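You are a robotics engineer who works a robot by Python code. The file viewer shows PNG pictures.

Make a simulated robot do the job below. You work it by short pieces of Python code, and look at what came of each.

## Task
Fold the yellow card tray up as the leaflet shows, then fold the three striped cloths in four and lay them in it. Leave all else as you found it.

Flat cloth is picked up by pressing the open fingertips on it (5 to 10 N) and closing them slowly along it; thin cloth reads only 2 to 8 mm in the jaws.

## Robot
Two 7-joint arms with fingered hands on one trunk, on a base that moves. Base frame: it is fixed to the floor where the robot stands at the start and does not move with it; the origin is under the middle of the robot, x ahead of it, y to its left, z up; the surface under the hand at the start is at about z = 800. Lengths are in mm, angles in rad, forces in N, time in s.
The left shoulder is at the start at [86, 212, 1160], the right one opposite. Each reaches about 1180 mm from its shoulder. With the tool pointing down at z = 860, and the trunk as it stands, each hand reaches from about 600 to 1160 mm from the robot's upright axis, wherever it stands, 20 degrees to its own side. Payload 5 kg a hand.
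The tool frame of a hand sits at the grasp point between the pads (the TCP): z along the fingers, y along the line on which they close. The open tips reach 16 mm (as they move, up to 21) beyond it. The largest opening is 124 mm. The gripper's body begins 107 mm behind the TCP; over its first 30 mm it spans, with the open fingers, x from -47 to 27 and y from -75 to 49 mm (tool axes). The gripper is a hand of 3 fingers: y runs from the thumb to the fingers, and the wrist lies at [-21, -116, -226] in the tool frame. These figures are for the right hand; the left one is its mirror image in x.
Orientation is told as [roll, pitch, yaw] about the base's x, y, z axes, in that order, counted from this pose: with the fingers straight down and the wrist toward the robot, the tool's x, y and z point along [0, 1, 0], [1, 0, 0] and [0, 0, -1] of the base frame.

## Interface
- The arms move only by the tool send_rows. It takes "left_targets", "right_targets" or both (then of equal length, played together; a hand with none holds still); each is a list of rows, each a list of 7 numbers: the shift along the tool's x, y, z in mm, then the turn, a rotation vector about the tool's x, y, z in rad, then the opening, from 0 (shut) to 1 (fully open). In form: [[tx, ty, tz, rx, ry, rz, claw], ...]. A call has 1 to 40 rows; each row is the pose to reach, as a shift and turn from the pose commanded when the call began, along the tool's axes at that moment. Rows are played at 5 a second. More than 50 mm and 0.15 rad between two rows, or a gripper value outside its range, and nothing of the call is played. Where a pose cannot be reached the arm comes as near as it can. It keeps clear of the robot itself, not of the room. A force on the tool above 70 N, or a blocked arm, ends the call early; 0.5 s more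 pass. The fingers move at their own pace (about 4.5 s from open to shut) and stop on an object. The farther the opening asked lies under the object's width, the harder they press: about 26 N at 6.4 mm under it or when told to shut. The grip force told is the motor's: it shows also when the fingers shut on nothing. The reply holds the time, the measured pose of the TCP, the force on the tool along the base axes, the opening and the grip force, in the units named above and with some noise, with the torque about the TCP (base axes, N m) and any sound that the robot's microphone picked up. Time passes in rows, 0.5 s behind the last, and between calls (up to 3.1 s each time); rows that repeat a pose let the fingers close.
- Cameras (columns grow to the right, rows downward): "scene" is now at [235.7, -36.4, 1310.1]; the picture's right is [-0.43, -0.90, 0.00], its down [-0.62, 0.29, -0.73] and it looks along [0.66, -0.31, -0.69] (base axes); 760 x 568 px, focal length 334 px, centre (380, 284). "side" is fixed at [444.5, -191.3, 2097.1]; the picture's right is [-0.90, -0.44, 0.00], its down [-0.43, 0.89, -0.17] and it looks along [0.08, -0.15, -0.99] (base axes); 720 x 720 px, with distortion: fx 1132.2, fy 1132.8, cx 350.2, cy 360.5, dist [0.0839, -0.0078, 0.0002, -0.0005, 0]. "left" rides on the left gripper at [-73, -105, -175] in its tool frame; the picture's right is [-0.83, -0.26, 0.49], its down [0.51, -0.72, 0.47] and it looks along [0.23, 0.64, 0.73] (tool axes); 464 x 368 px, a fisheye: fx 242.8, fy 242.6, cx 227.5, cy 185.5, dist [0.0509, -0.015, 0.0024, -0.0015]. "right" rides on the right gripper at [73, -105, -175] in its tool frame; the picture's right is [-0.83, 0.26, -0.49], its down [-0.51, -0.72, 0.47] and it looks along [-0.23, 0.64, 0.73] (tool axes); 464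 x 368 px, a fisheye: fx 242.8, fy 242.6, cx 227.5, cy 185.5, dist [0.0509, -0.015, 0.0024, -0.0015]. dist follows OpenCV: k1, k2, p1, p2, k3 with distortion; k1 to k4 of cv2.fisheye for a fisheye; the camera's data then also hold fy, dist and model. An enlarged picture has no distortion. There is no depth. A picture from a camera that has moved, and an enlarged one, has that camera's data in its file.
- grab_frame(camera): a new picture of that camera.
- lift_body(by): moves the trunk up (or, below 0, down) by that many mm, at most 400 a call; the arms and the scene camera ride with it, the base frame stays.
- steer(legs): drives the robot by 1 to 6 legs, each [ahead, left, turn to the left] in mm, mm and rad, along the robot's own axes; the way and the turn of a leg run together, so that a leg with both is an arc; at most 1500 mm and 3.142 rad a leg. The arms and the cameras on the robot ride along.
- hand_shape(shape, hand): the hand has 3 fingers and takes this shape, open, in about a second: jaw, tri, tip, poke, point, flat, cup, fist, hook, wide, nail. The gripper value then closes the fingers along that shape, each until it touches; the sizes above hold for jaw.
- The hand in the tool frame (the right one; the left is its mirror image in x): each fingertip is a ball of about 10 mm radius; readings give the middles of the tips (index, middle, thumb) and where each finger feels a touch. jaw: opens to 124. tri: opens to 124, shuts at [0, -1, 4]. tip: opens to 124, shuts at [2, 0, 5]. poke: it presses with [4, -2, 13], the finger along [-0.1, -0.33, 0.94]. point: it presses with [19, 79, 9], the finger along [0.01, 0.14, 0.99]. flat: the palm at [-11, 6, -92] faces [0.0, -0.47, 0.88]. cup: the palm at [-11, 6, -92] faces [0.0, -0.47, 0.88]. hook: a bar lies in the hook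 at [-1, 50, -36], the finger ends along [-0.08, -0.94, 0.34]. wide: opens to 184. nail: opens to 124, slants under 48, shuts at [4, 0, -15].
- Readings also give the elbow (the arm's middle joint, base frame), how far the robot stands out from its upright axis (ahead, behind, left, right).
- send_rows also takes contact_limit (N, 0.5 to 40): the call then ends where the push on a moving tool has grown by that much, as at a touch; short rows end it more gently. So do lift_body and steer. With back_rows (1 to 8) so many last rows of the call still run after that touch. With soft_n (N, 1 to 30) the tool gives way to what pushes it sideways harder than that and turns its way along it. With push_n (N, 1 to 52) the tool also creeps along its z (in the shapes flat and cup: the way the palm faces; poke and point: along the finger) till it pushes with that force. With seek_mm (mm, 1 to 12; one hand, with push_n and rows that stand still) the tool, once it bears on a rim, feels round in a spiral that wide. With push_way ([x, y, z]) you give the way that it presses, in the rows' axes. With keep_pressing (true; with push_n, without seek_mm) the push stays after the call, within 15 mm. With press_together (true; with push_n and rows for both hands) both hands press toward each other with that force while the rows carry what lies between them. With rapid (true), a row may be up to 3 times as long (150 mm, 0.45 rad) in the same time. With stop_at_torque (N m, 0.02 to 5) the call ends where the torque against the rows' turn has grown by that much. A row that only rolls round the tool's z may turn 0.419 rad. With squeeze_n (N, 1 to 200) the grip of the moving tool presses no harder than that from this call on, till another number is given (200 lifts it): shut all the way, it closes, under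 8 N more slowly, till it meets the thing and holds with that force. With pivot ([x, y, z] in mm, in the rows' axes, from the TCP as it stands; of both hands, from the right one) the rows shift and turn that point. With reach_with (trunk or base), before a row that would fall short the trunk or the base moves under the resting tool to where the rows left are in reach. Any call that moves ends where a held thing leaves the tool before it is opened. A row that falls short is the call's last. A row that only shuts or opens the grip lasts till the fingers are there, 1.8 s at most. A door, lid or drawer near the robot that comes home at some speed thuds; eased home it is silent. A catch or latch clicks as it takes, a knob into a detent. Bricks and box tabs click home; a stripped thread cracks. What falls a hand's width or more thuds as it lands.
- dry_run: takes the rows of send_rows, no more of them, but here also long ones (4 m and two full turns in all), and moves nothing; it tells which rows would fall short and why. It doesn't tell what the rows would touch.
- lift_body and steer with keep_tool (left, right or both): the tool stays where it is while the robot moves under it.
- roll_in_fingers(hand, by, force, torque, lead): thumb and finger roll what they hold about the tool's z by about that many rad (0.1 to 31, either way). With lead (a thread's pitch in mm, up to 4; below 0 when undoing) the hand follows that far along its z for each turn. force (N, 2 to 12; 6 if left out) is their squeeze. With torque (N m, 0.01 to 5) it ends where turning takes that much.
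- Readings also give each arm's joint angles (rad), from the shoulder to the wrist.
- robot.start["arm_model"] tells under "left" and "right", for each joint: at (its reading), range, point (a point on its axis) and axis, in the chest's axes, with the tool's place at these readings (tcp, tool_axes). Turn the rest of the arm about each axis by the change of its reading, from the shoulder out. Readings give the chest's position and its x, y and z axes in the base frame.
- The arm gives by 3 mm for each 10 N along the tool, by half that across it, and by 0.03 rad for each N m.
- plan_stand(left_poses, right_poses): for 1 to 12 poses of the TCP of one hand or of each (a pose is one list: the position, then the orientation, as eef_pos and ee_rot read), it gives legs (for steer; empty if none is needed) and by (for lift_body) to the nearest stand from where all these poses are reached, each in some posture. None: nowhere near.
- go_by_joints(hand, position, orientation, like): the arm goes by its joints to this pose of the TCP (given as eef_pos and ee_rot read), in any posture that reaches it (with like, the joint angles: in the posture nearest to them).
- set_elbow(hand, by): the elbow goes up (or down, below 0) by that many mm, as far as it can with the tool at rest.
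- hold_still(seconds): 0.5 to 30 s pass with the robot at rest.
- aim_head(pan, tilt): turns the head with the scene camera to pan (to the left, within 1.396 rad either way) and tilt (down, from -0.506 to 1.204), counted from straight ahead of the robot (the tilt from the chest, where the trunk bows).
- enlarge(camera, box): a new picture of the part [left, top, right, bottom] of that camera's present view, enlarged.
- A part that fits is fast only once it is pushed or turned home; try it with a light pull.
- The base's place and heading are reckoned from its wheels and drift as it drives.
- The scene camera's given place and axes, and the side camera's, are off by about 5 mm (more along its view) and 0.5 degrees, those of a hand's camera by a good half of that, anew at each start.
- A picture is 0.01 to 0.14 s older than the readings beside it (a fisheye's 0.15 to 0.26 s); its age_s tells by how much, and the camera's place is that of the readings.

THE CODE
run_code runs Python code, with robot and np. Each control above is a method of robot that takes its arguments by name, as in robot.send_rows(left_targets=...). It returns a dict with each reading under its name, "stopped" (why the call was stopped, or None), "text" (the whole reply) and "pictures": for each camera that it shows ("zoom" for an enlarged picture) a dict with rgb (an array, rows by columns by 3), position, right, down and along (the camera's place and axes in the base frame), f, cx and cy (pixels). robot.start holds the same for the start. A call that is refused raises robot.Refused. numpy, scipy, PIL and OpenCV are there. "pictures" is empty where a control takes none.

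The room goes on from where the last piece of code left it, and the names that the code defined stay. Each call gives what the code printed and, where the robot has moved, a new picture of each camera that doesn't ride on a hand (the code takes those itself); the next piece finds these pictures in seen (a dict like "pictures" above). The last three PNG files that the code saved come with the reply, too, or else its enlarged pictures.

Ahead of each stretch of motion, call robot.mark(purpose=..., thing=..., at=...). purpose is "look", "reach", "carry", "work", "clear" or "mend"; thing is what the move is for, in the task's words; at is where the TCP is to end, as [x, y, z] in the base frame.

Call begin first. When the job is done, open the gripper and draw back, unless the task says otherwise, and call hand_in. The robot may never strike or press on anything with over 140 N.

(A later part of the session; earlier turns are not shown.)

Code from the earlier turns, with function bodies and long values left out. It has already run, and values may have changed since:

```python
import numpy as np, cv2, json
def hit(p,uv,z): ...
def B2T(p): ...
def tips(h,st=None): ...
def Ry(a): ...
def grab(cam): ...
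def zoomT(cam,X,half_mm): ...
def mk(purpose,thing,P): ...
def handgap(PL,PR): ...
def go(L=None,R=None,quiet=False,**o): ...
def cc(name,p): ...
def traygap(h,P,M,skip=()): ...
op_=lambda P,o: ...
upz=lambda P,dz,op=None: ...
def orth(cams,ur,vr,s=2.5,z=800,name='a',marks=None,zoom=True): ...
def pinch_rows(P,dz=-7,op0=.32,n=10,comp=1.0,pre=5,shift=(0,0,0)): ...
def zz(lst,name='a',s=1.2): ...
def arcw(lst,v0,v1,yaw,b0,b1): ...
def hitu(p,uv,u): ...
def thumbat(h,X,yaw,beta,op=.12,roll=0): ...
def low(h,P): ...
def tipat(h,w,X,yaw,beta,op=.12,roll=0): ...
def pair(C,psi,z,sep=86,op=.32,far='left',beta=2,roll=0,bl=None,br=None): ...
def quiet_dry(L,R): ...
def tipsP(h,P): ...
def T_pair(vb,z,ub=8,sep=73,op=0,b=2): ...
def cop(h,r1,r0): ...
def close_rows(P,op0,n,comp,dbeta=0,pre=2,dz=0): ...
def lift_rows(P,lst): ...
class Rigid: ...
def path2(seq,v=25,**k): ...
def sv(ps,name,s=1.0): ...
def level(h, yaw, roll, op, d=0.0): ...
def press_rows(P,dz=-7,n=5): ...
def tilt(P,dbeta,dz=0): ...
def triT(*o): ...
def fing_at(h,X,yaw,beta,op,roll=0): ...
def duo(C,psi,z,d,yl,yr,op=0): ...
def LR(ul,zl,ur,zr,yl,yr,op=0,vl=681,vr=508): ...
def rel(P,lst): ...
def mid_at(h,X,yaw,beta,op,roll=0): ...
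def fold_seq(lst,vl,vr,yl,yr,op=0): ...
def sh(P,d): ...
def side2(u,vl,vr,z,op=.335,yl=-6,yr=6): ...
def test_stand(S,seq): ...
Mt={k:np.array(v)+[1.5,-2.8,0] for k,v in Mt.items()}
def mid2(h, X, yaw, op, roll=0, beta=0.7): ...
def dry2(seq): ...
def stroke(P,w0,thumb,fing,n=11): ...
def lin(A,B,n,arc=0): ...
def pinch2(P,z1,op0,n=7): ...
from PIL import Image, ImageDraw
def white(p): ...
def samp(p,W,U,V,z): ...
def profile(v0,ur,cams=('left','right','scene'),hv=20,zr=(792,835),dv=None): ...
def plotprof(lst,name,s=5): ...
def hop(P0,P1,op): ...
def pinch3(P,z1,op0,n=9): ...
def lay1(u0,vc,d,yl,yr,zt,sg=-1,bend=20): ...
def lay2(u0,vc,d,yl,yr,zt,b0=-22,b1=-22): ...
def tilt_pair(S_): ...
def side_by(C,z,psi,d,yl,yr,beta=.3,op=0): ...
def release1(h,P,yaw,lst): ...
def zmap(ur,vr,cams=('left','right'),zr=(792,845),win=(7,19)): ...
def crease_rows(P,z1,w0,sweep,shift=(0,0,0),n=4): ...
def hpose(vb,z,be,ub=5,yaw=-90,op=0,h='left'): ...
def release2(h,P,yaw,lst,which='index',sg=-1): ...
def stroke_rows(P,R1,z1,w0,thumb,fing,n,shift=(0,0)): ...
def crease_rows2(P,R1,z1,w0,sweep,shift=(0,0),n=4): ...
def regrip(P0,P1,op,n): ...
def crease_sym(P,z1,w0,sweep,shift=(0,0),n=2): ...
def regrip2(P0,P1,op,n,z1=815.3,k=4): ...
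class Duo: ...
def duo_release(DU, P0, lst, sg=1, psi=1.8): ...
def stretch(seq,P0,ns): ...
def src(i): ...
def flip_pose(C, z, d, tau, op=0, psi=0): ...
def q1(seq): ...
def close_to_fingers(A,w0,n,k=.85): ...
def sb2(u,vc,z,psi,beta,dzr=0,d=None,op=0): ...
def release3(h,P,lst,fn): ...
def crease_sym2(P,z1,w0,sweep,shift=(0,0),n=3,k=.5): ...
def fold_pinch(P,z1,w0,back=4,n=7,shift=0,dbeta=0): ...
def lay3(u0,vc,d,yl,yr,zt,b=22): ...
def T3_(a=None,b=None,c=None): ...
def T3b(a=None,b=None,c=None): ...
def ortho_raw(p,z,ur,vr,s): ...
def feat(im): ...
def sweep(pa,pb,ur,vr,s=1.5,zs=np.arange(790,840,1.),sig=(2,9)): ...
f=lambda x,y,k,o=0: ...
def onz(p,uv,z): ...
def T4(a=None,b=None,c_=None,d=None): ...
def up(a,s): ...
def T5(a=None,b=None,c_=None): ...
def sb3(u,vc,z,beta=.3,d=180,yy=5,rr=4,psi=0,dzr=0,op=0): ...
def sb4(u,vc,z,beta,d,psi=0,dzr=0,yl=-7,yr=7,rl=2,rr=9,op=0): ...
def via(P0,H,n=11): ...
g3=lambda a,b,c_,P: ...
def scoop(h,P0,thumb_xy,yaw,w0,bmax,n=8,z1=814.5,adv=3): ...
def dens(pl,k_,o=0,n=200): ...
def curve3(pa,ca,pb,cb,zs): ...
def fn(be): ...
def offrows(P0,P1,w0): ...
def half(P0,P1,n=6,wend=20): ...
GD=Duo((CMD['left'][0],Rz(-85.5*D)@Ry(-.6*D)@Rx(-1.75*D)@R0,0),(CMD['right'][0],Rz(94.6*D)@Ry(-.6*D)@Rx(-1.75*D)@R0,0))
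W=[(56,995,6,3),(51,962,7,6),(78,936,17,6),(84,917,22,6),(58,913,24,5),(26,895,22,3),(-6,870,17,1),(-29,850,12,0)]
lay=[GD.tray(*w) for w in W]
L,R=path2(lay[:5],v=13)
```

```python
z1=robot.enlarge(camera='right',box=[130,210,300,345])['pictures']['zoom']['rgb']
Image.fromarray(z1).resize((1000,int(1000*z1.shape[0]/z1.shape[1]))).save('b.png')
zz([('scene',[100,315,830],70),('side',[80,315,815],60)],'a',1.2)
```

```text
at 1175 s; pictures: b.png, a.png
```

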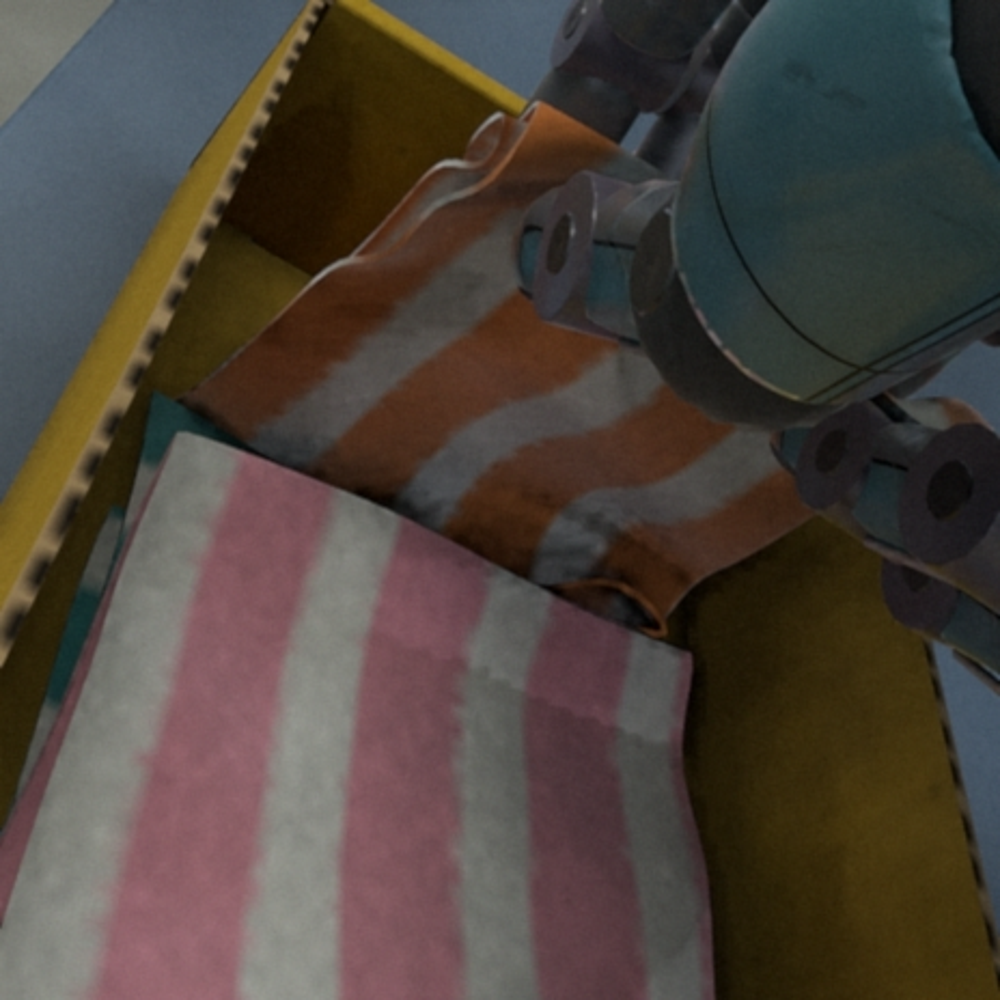

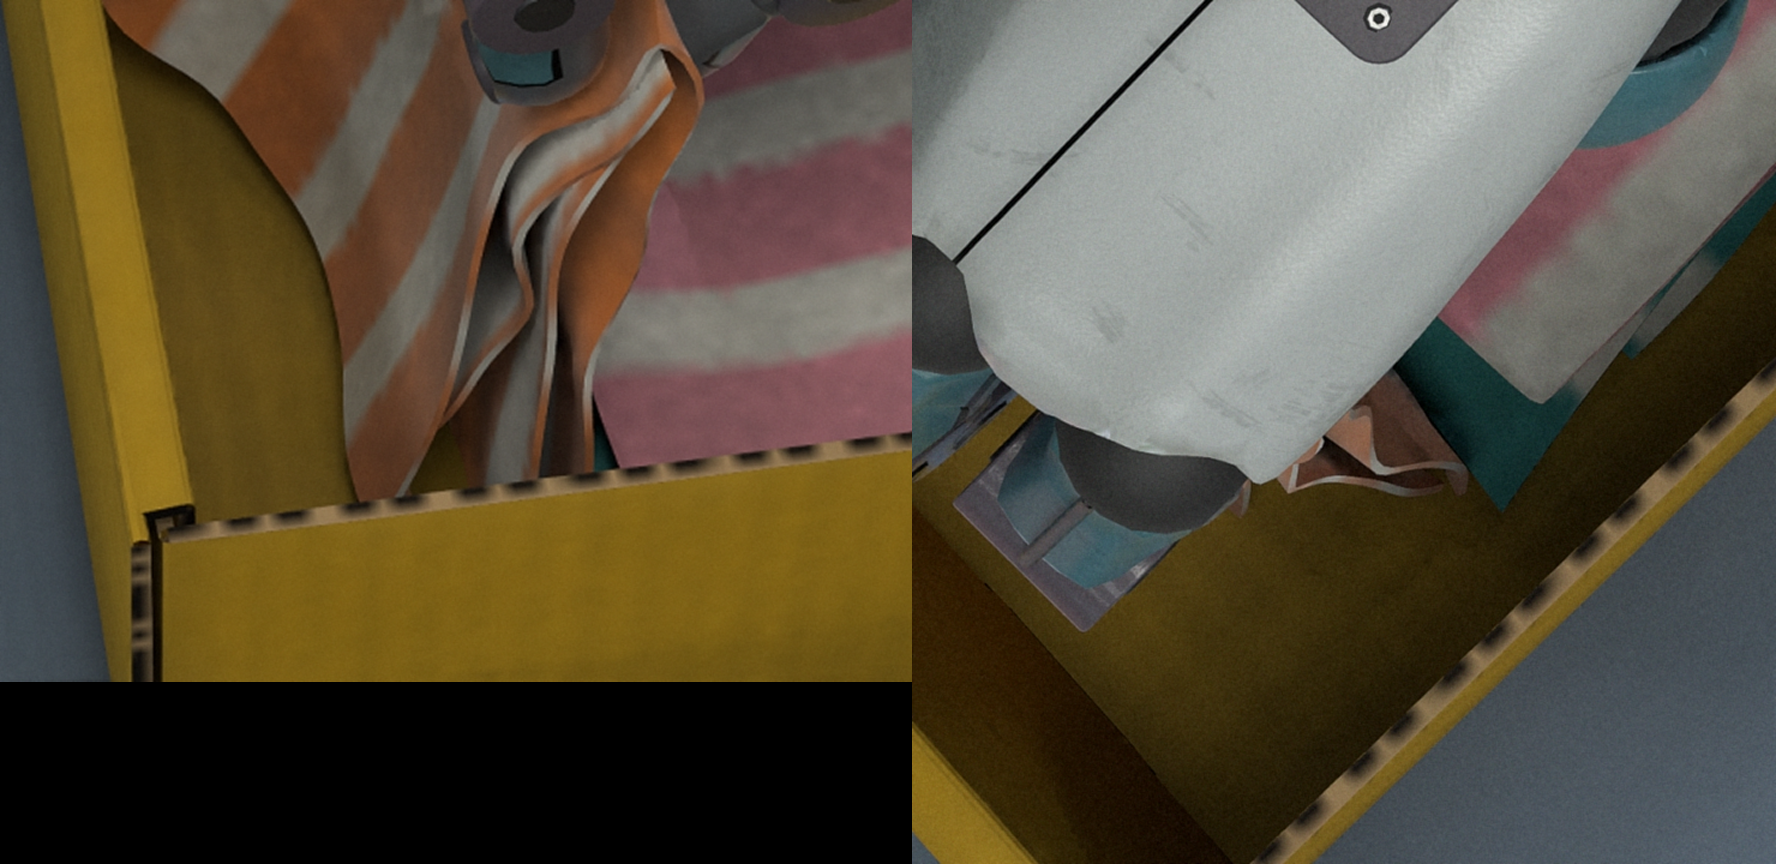

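```python
p=robot.enlarge(camera='right',box=[200,280,270,335])['pictures']['zoom']
z1=p['rgb']; z1=np.clip((z1/255.)**0.65*255*1.15,0,255).astype(np.uint8)
Image.fromarray(z1).resize((1000,int(1000*z1.shape[0]/z1.shape[1])),Image.BICUBIC).save('b.png')
zz([('right',[160,305,815],45)],'a',1.4)
```

```text
at 1175 s; pictures: b.png, a.png
```

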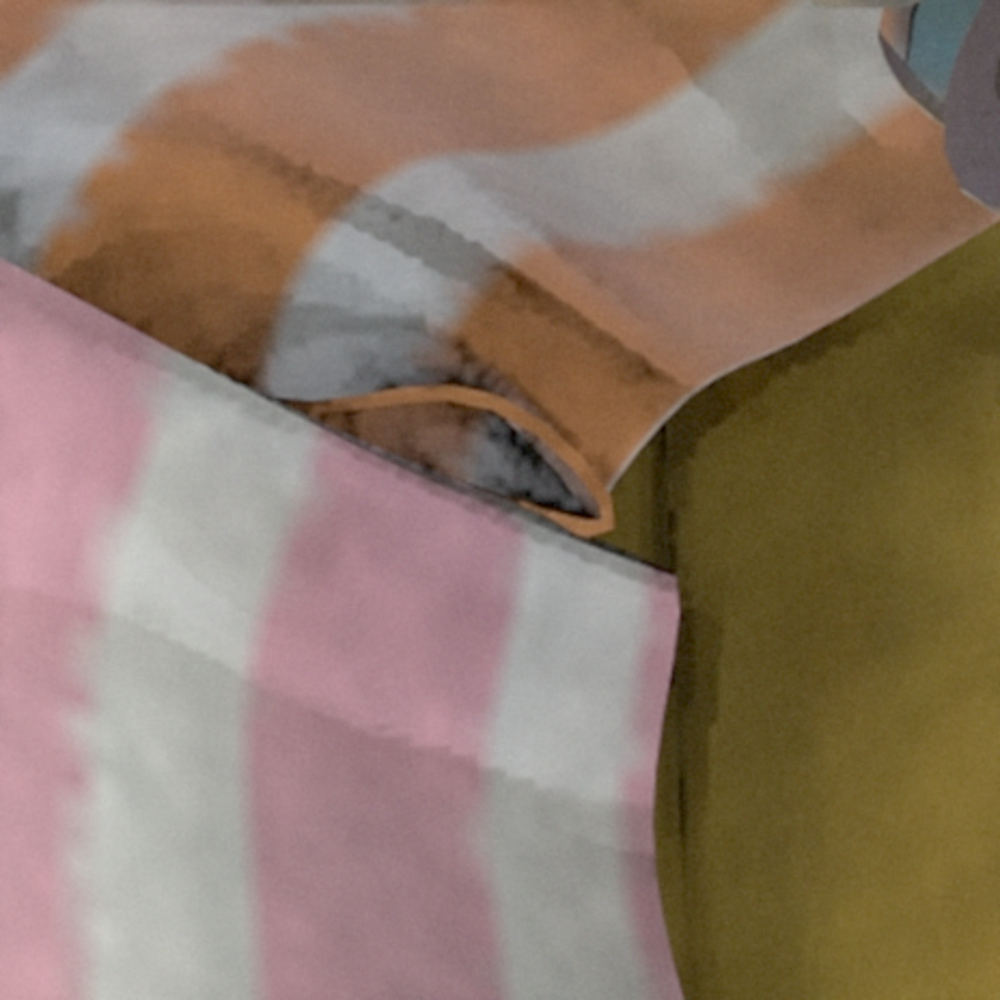

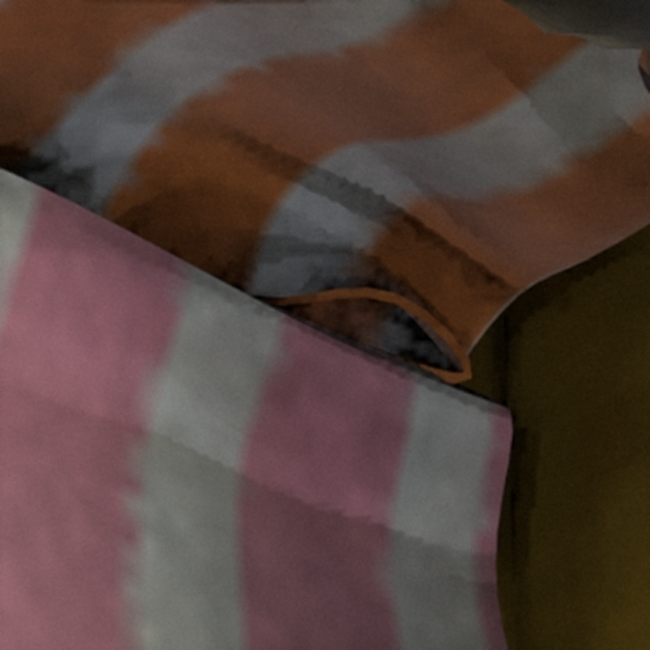

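```python
q=cc('right',p); H,Wd=q['rgb'].shape[:2]; k=Wd/1000
print(B2T(q['position']),Wd,H)
for nm,uv in dict(loop=(608,522),top=(450,392),leftend=(290,405),pinkcorner=(678,575),pinkmid=(320,430),edge1=(715,378),edge2=(995,225),edge3=(610,485)).items():
    print(nm,[B2T(hit(q,np.array([uv])*k,z)[0]).round(0).tolist() for z in (803,812,820,830,845)])
print(B2T(tips('left')).round(0),B2T(tips('right')).round(0))
zz([('left',[170,330,830],70),('scene',[170,315,830],60)],'a',1.3)
```

```text
[  26.42  127.06 1020.04] 464 464
loop [[194.0, 317.0, 803.0], [187.0, 309.0, 812.0], [181.0, 302.0, 820.0], [173.0, 293.0, 830.0], [162.0, 280.0, 845.0]]
top [[175.0, 321.0, 803.0], [169.0, 313.0, 812.0], [164.0, 306.0, 820.0], [157.0, 297.0, 830.0], [146.0, 284.0, 845.0]]
leftend [[158.0, 311.0, 803.0], [152.0, 303.0, 812.0], [147.0, 297.0, 820.0], [141.0, 288.0, 830.0], [132.0, 276.0, 845.0]]
pinkcorner [[203.0, 315.0, 803.0], [195.0, 308.0, 812.0], [189.0, 301.0, 820.0], [181.0, 292.0, 830.0], [169.0, 279.0, 845.0]]
pinkmid [[161.0, 310.0, 803.0], [156.0, 303.0, 812.0], [151.0, 296.0, 820.0], [144.0, 288.0, 830.0], [135.0, 275.0, 845.0]]
edge1 [[208.0, 339.0, 803.0], [200.0, 330.0, 812.0], [194.0, 322.0, 820.0], [185.0, 312.0, 830.0], [173.0, 298.0, 845.0]]
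edge2 [[251.0, 380.0, 803.0], [242.0, 370.0, 812.0], [234.0, 361.0, 820.0], [223.0, 349.0, 830.0], [208.0, 331.0, 845.0]]
edge3 [[194.0, 321.0, 803.0], [187.0, 313.0, 812.0], [181.0, 306.0, 820.0], [174.0, 297.0, 830.0], [162.0, 283.0, 845.0]]
[[161. 292. 898.]
 [185. 292. 896.]
 [168. 310. 909.]] [[ 90. 310. 910.]
 [113. 311. 910.]
 [ 98. 291. 904.]]
at 1175 s; pictures: a.png
```

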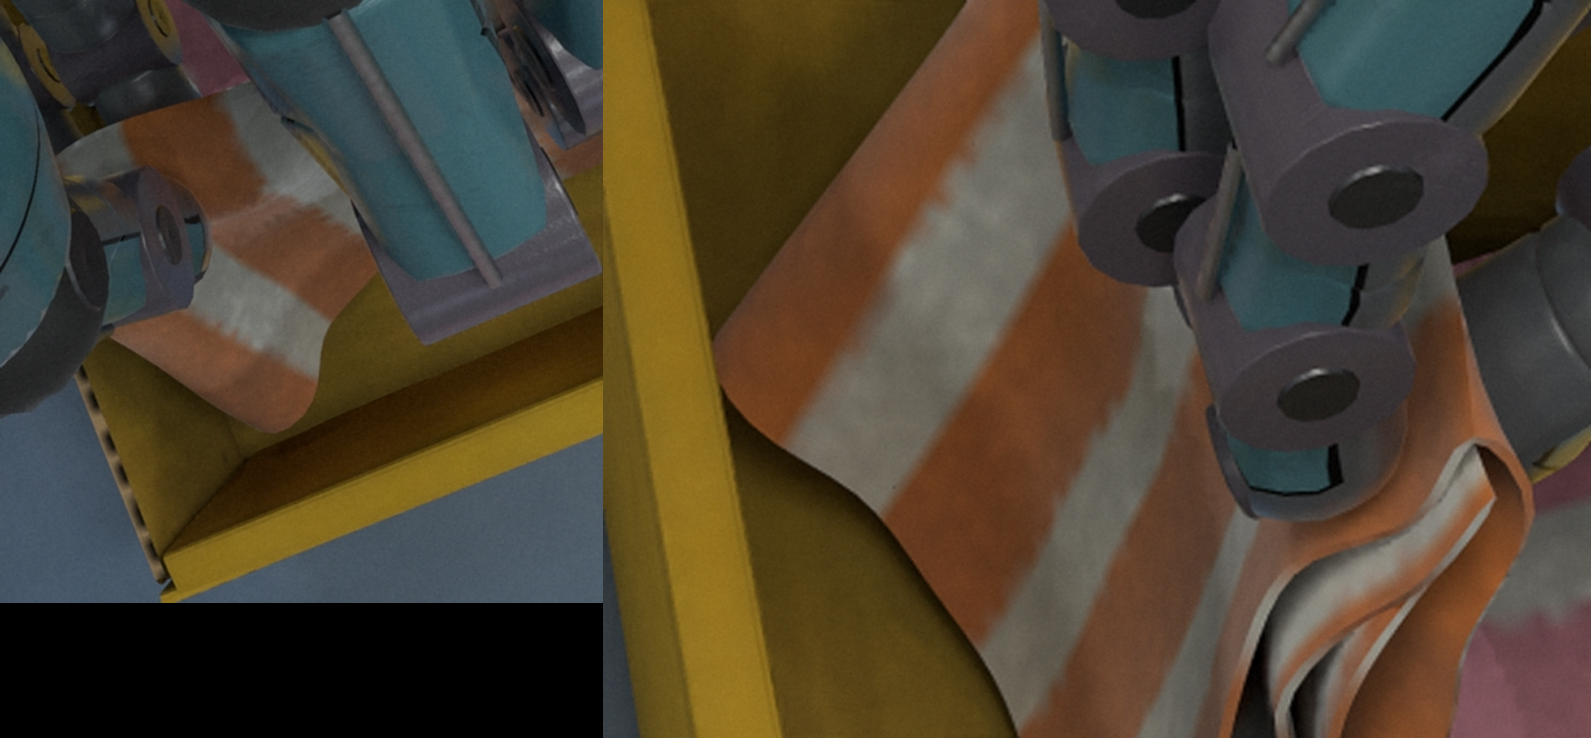

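```python
def duo2(vb,zl,zr,tau,ub):
    return (GD.tray(vb,zl,tau,ub)[0],GD.tray(vb,zr,tau,ub)[1])
seq=[duo2(46,926,920,24,5),duo2(30,925,918,24,4),duo2(14,918,911,24,3)]
for s in seq: print(handgap(*s),traygap('left',s[0],Mt,('floor',)))
L,R=path2(seq,v=9); print(len(L),quiet_dry(L,R))
r=go(L,R)
def rview(box,name='b'):
    p=robot.enlarge(camera='right',box=box)['pictures']['zoom']; z1=np.clip((p['rgb']/255.)**0.7*255*1.1,0,255).astype(np.uint8)
    Image.fromarray(z1).resize((1000,1000),Image.BICUBIC).save(name+'.png'); return cc('right',p)
q=rview([140,200,300,345])
zz([('scene',[129,290,850],130),('side',[129,290,850],150)],'a',1.2)
```

```text
(np.float64(15.5), 'palm', 'palm') (38.4, 'middle1', 'far')
(np.float64(15.1), 'palm', 'palm') (37.9, 'middle1', 'far')
(np.float64(15.1), 'palm', 'palm') (32.4, 'middle1', 'far')
8 every row is in reach
t 1177.0 stopped None
  left T [169.35 257.4  910.9 ] rpy [ -1.32  23.84 -86.59] F [-0.32 -0.03  0.  ] w 8.7 g 26.2 elb [  63.  687. 1071.]
  right T [ 98.68 253.3  907.2 ] rpy [ -2.12 -24.52  93.43] F [-0.45  0.79 -0.8 ] w 6.4 g 26.1 elb [-222. -220. 1030.]
   > left joints allow a turn about the tool's z of: [2.094, -1.571]
   > right joints allow a turn about the tool's z of: [2.793, -1.396]
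at 1177 s; pictures: scene, side, b.png, a.png
```

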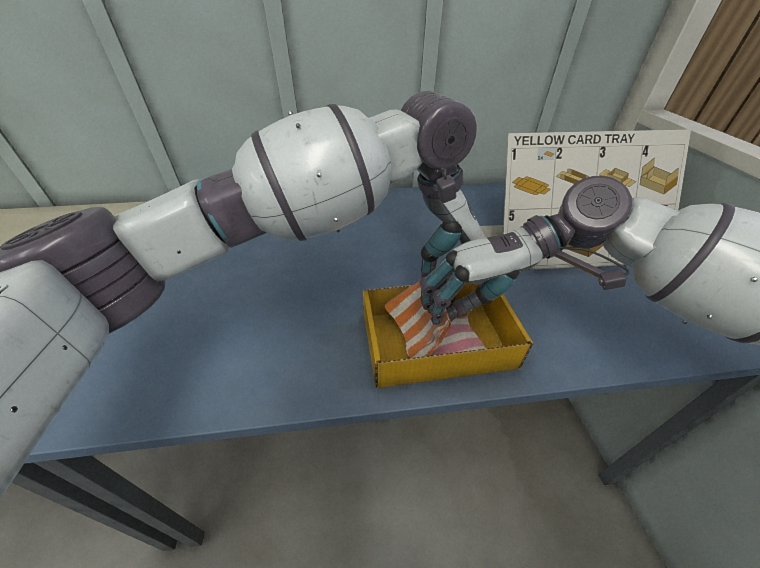

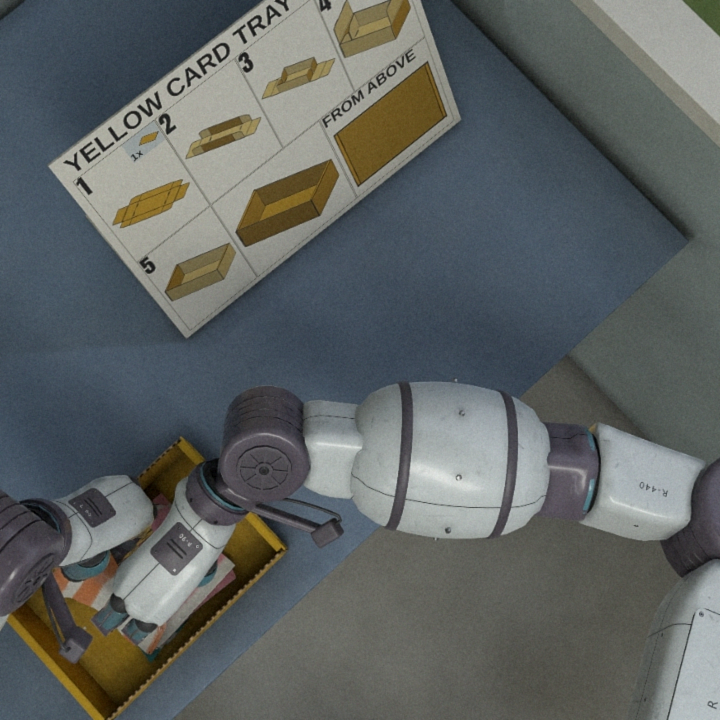

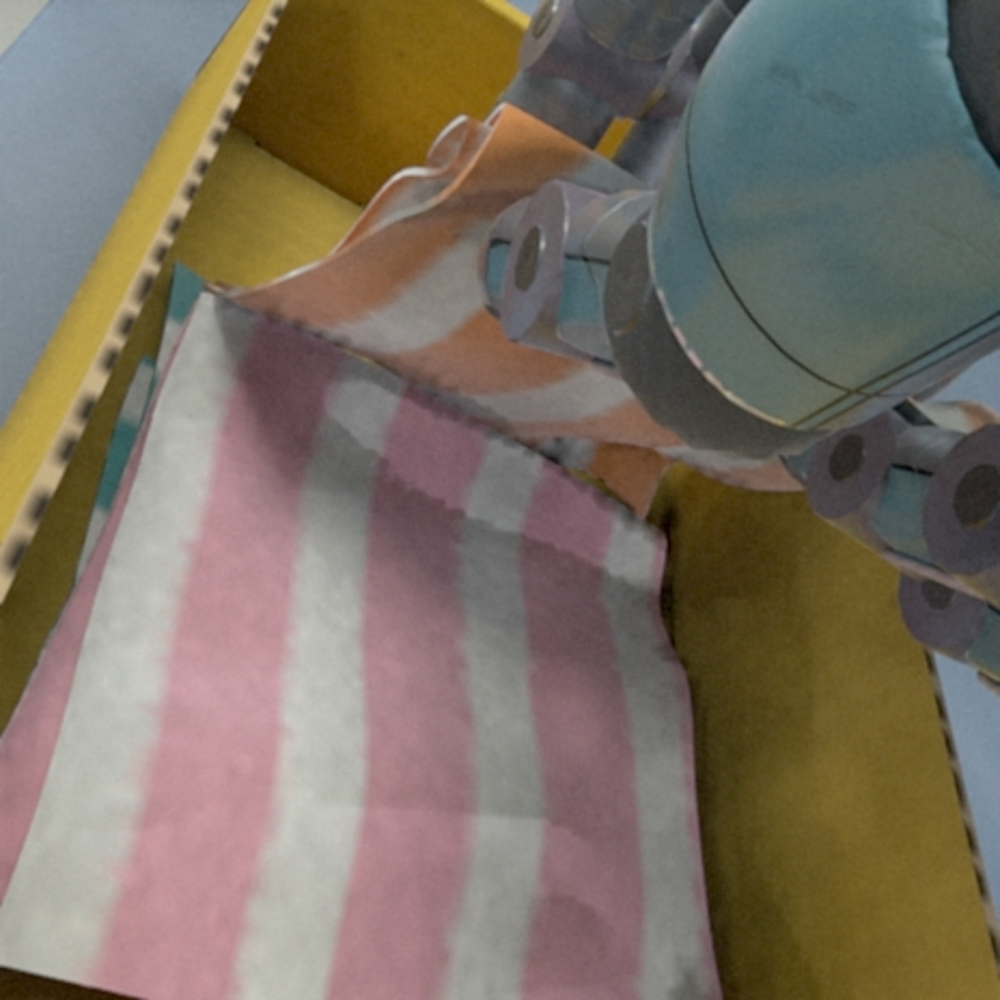

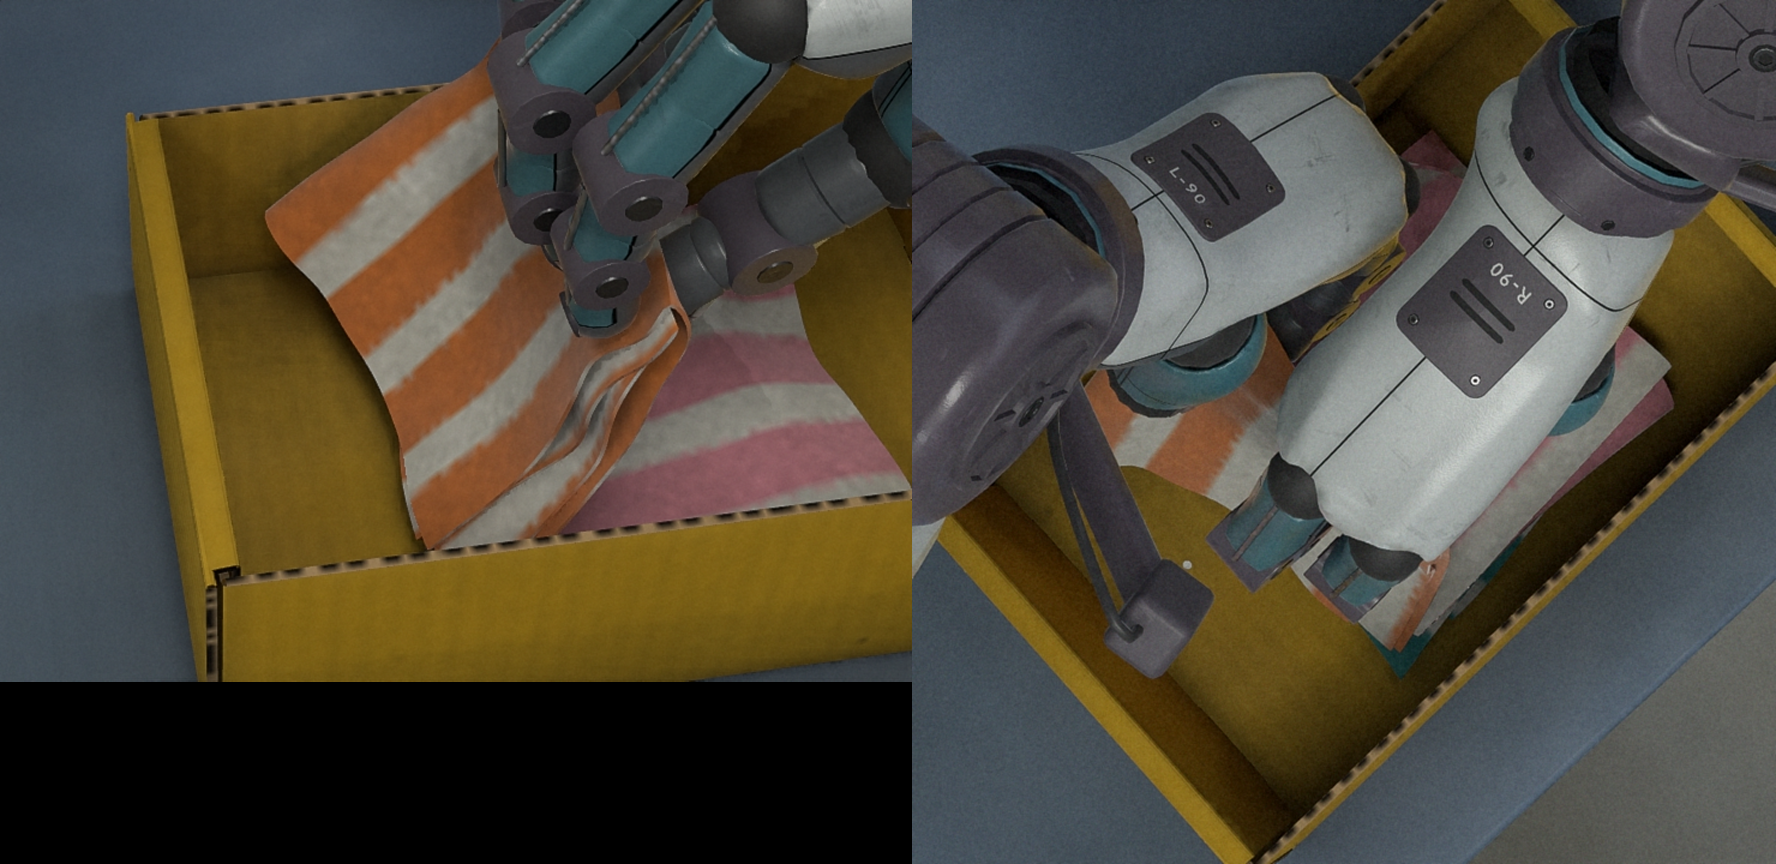

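```python
A=[(0,0,.09,10),(0,0,.16,6),(1,0,.20,2),(6,-2,.21,-4),(14,-4,.20,-11),(23,-5,.19,-16),(25,3,.19,-16),(20,20,.2,-9),(10,42,.22,-2),(4,66,.24,0),(4,92,.24,0)]
B=[(0,0,.11,9),(0,0,.17,4),(1,0,.20,-2),(6,-2,.21,-9),(14,-4,.20,-15),(23,-5,.19,-20),(25,3,.19,-19),(20,20,.2,-10),(10,42,.22,-2),(4,66,.24,0),(4,92,.24,0)]
def relseq(P0):
    a=duo_release(GD,P0,A,1); b=duo_release(GD,P0,B,1); return [(y[0],x[1]) for x,y in zip(a,b)]
for vb in (-31,-36,-40):
    P0=duo2(vb,851,849,12,0); print(vb,traygap('left',P0[0],Mt,('floor',)),traygap('right',P0[1],Mt,('floor',)))
    for s in relseq(P0): print('   ',traygap('left',s[0],Mt,('floor',)),traygap('right',s[1],Mt,('floor',)),handgap(*s)[0], tipsP('left',s[0])[:,2].min().round(0),tipsP('right',s[1])[:,2].min().round(0))
```

```text
-31 (12.6, 'middle0', 'far') (16.8, 'thumb1', 'Rin')
Traceback (most recent call last):
  File "code484", line 7, in <module>
    for s in relseq(P0): print('   ',traygap('left',s[0],Mt,('floor',)),traygap('right',s[1],Mt,('floor',)),handgap(*s)[0], tipsP('left',s[0])[:,2].min().round(0),tipsP('right',s[1])[:,2].min().round(0))
                                                                                                                            ~~~~~~~~~~~~~~~~~~^^^^^
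TypeError: list indices must be integers or slices, not tuple
at 1177 s; pictures: none, as the robot has not moved
```

```python
for vb in (-31,-36,-40):
    P0=duo2(vb,851,849,12,0); print(vb,traygap('left',P0[0],Mt,('floor',)),traygap('right',P0[1],Mt,('floor',)))
    for s in relseq(P0): print('   ',traygap('left',s[0],Mt,('floor',)),traygap('right',s[1],Mt,('floor',)),handgap(*s)[0], np.array(tipsP('left',s[0]))[:,2].min().round(0),np.array(tipsP('right',s[1]))[:,2].min().round(0))
```

```text
-31 (12.6, 'middle0', 'far') (16.8, 'thumb1', 'Rin')
    (11.3, 'middle0', 'Rtop') (17.6, 'thumb1', 'Rtop') 15.1 844.0 843.0
    (13.4, 'middle0', 'Rtop') (21.0, 'thumb1', 'Rin') 15.7 846.0 844.0
    (14.3, 'middle1', 'far') (22.5, 'thumb2', 'Rin') 14.5 851.0 847.0
    (14.5, 'middle1', 'far') (22.2, 'thumb2', 'Rtop') 14.0 849.0 845.0
    (14.6, 'middle1', 'far') (20.6, 'thumb2', 'Rtop') 14.6 847.0 843.0
    (13.8, 'middle1', 'Rtop') (17.3, 'thumb2', 'Rtop') 14.6 846.0 842.0
    (13.7, 'middle1', 'Rin') (19.5, 'thumb2', 'Rtop') 15.2 854.0 850.0
    (18.1, 'middle1', 'Rtop') (24.9, 'thumb3', 'Rin') 15.1 871.0 867.0
    (25.7, 'middle2', 'far') (30.2, 'index2', 'near') 14.8 893.0 889.0
    (41.6, 'middle2', 'far') (44.4, 'index2', 'near') 14.8 916.0 913.0
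    (64.3, 'middle2', 'far') (65.6, 'index2', 'near') 14.8 942.0 939.0
-36 (9.8, 'middle0', 'Rtop') (13.1, 'thumb1', 'Rtop')
    (6.8, 'middle0', 'Rtop') (14.3, 'thumb1', 'Rin') 15.1 844.0 843.0
    (9.8, 'middle0', 'Rin') (17.5, 'thumb2', 'Rin') 15.7 846.0 844.0
    (14.3, 'middle1', 'far') (17.9, 'thumb2', 'Rtop') 14.5 851.0 847.0
    (14.5, 'middle1', 'far') (17.5, 'thumb2', 'Rin') 14.0 849.0 845.0
    (13.5, 'middle1', 'Rtop') (15.8, 'thumb2', 'Rtop') 14.6 847.0 843.0
    (8.9, 'middle1', 'Rtop') (12.8, 'thumb2', 'Rin') 14.6 846.0 842.0
    (9.3, 'middle1', 'Rtop') (15.4, 'thumb3', 'Rtop') 15.2 854.0 850.0
    (14.6, 'middle1', 'Rin') (20.3, 'thumb3', 'Rtop') 15.1 871.0 867.0
    (25.7, 'middle2', 'far') (30.2, 'index2', 'near') 14.8 893.0 889.0
    (41.6, 'middle2', 'far') (44.4, 'index2', 'near') 14.8 916.0 913.0
    (64.3, 'middle2', 'far') (65.6, 'index2', 'near') 14.8 942.0 939.0
-40 (6.0, 'middle0', 'Rin') (10.5, 'thumb1', 'Rin')
    (3.4, 'middle0', 'Rtop') (11.9, 'thumb1', 'Rtop') 15.1 844.0 843.0
    (7.2, 'middle0', 'Rtop') (14.0, 'thumb2', 'Rtop') 15.7 846.0 844.0
    (11.2, 'middle1', 'Rin') (14.4, 'thumb2', 'Rin') 14.5 851.0 847.0
    (12.1, 'middle1', 'Rin') (13.7, 'thumb2', 'Rtop') 14.0 849.0 845.0
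    (9.8, 'middle1', 'Rtop') (12.0, 'thumb2', 'Rtop') 14.6 847.0 843.0
    (5.1, 'middle1', 'Rin') (9.2, 'thumb2', 'Rtop') 14.6 846.0 842.0
    (6.1, 'middle1', 'Rin') (11.6, 'thumb3', 'Rtop') 15.2 854.0 850.0
    (12.1, 'middle1', 'Rin') (16.8, 'thumb3', 'Rin') 15.1 871.0 867.0
    (25.7, 'middle2', 'far') (29.8, 'thumb3', 'Rin') 14.8 893.0 889.0
    (41.6, 'middle2', 'far') (44.4, 'index2', 'near') 14.8 916.0 913.0
    (64.3, 'middle2', 'far') (65.6, 'index2', 'near') 14.8 942.0 939.0
at 1177 s; pictures: none, as the robot has not moved
```

```python
seq=[duo2(-4,901,895,22,2),duo2(-21,878,873,17,1),duo2(-34,852,849,12,0)]
L,R=path2(seq,v=11); print(len(L),quiet_dry(L,R))
mk('carry','orange striped cloth',seq[-1][1][0])
r=go(L,R)
zz([('scene',[129,260,830],130),('side',[129,270,830],150)],'a',1.2)
zz([('left',[140,280,825],110),('right',[110,250,830],110)],'b',1.6)
```

```text
10 every row is in reach
t 1179.4 stopped None
  left T [168.6  209.77 844.5 ] rpy [ -1.38  11.86 -86.59] F [-0.32 -0.03  0.7 ] w 8.7 g 26.7 elb [  46.  689. 1007.]
  right T [ 97.1  205.33 845.2 ] rpy [ -1.78 -12.38  93.43] F [-0.45  0.79 -0.7 ] w 6.4 g 25.7 elb [-230. -225. 1038.]
   > left joints allow a turn about the tool's z of: [2.618, -1.571]
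   > right joints allow a turn about the tool's z of: [2.793, -1.396]
at 1179 s; pictures: scene, side, a.png, b.png
```

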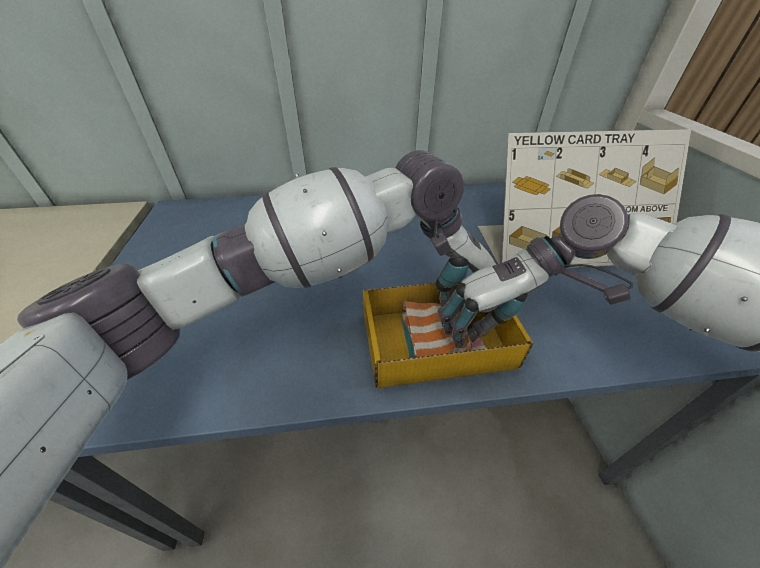

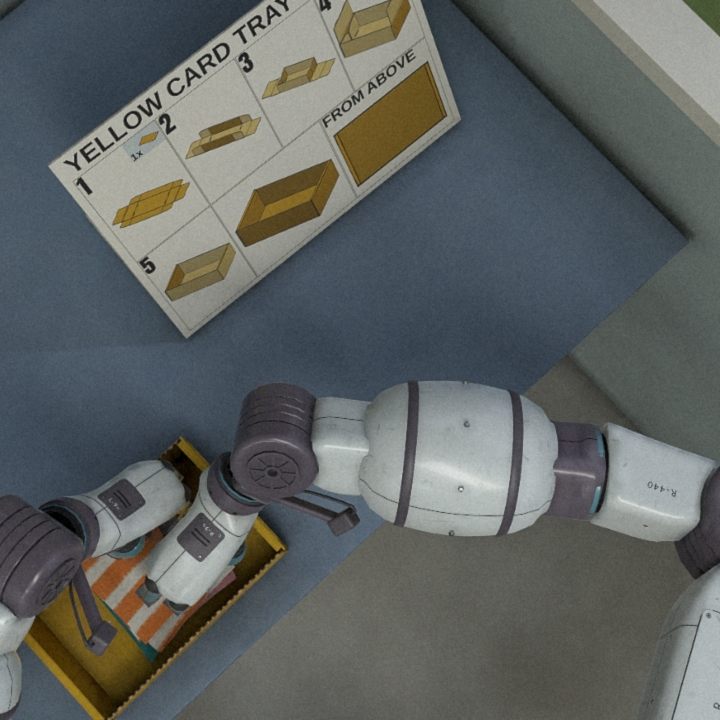

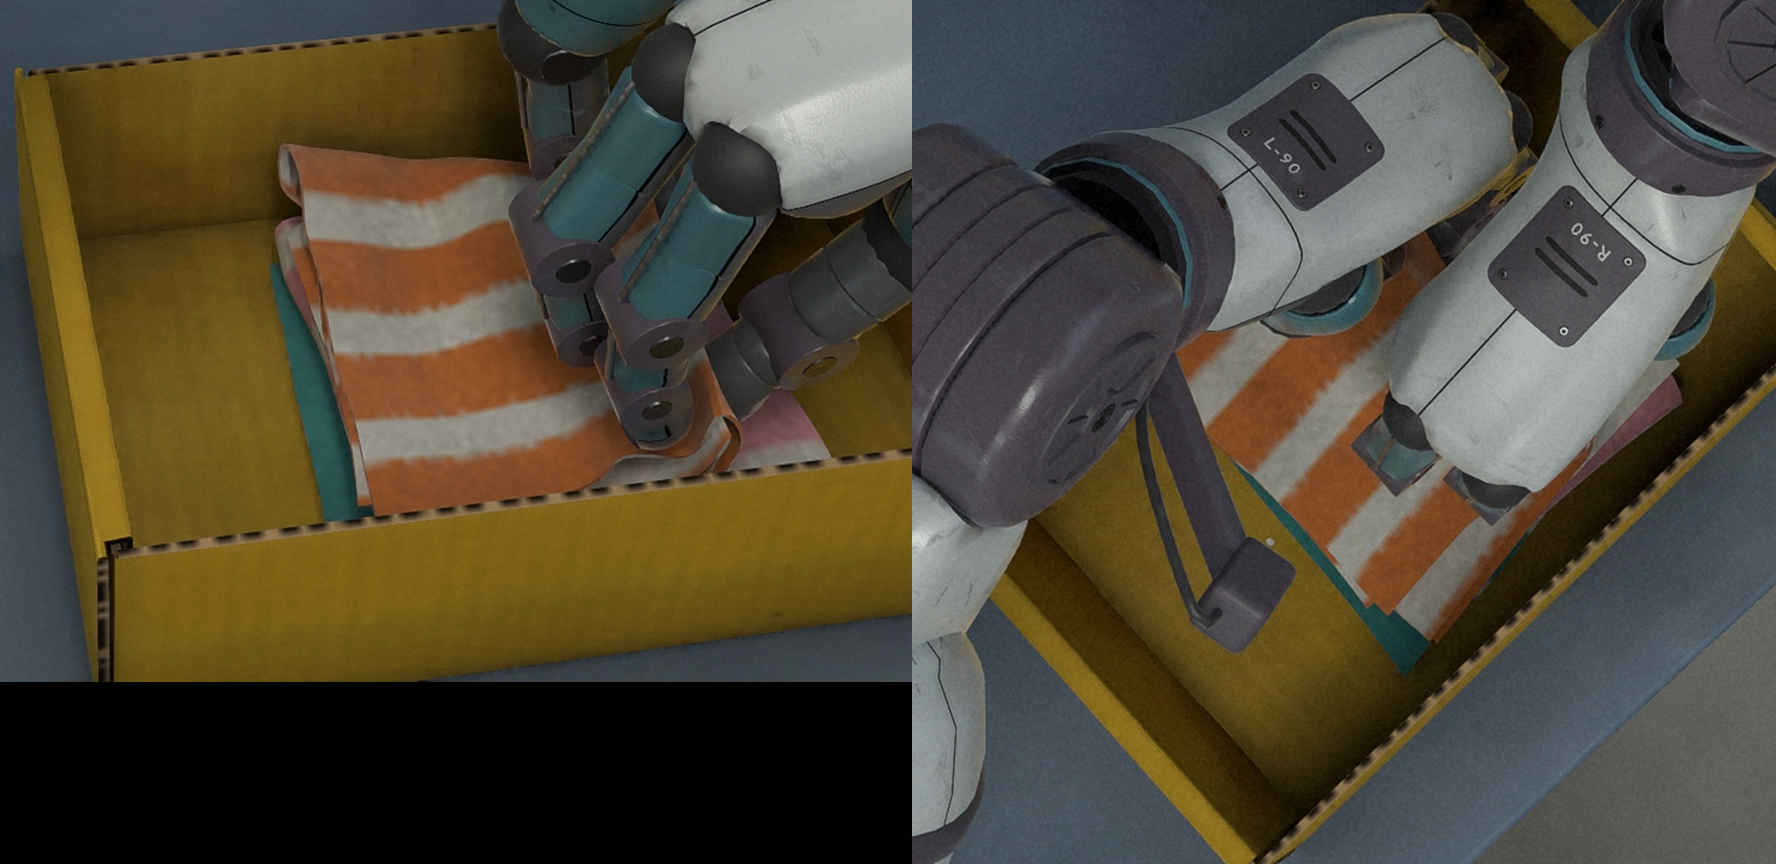

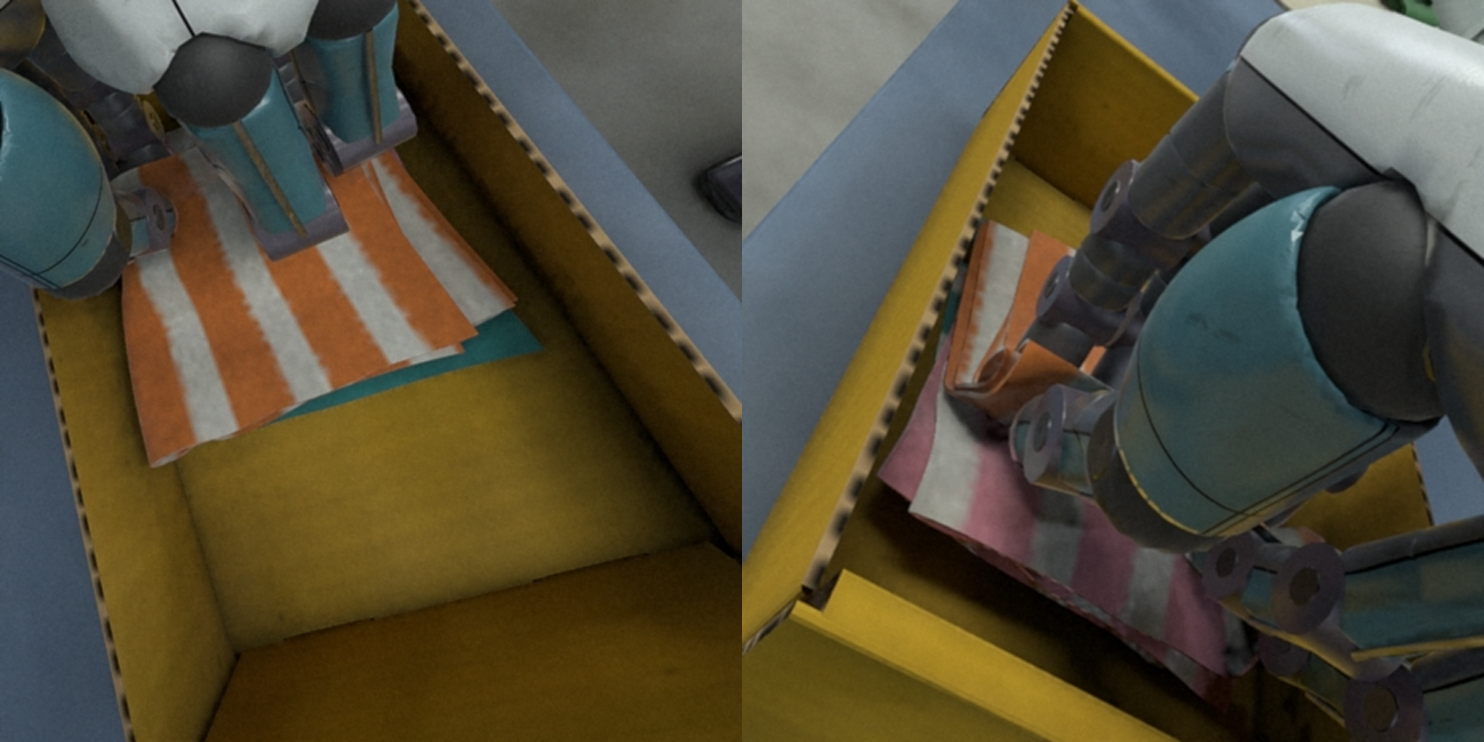

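```python
qs=zoomT('scene',[129,290,830],85); ql=zoomT('left',[135,295,828],85); qd=zoomT('side',[110,290,828],75)
def sv(q,n,s):
    im=np.clip((q['rgb']/255.)**0.75*255*1.1,0,255).astype(np.uint8); Image.fromarray(im).resize((int(im.shape[1]*s),int(im.shape[0]*s)),Image.BICUBIC).save(n+'.png'); print(n,im.shape,s)
sv(qs,'a',1.5); sv(ql,'b',2.2); sv(qd,'c',1.4)
```

```text
a (568, 760, 3) 1.5
b (464, 464, 3) 2.2
c (720, 720, 3) 1.4
at 1179 s; pictures: a.png, b.png, c.png
```

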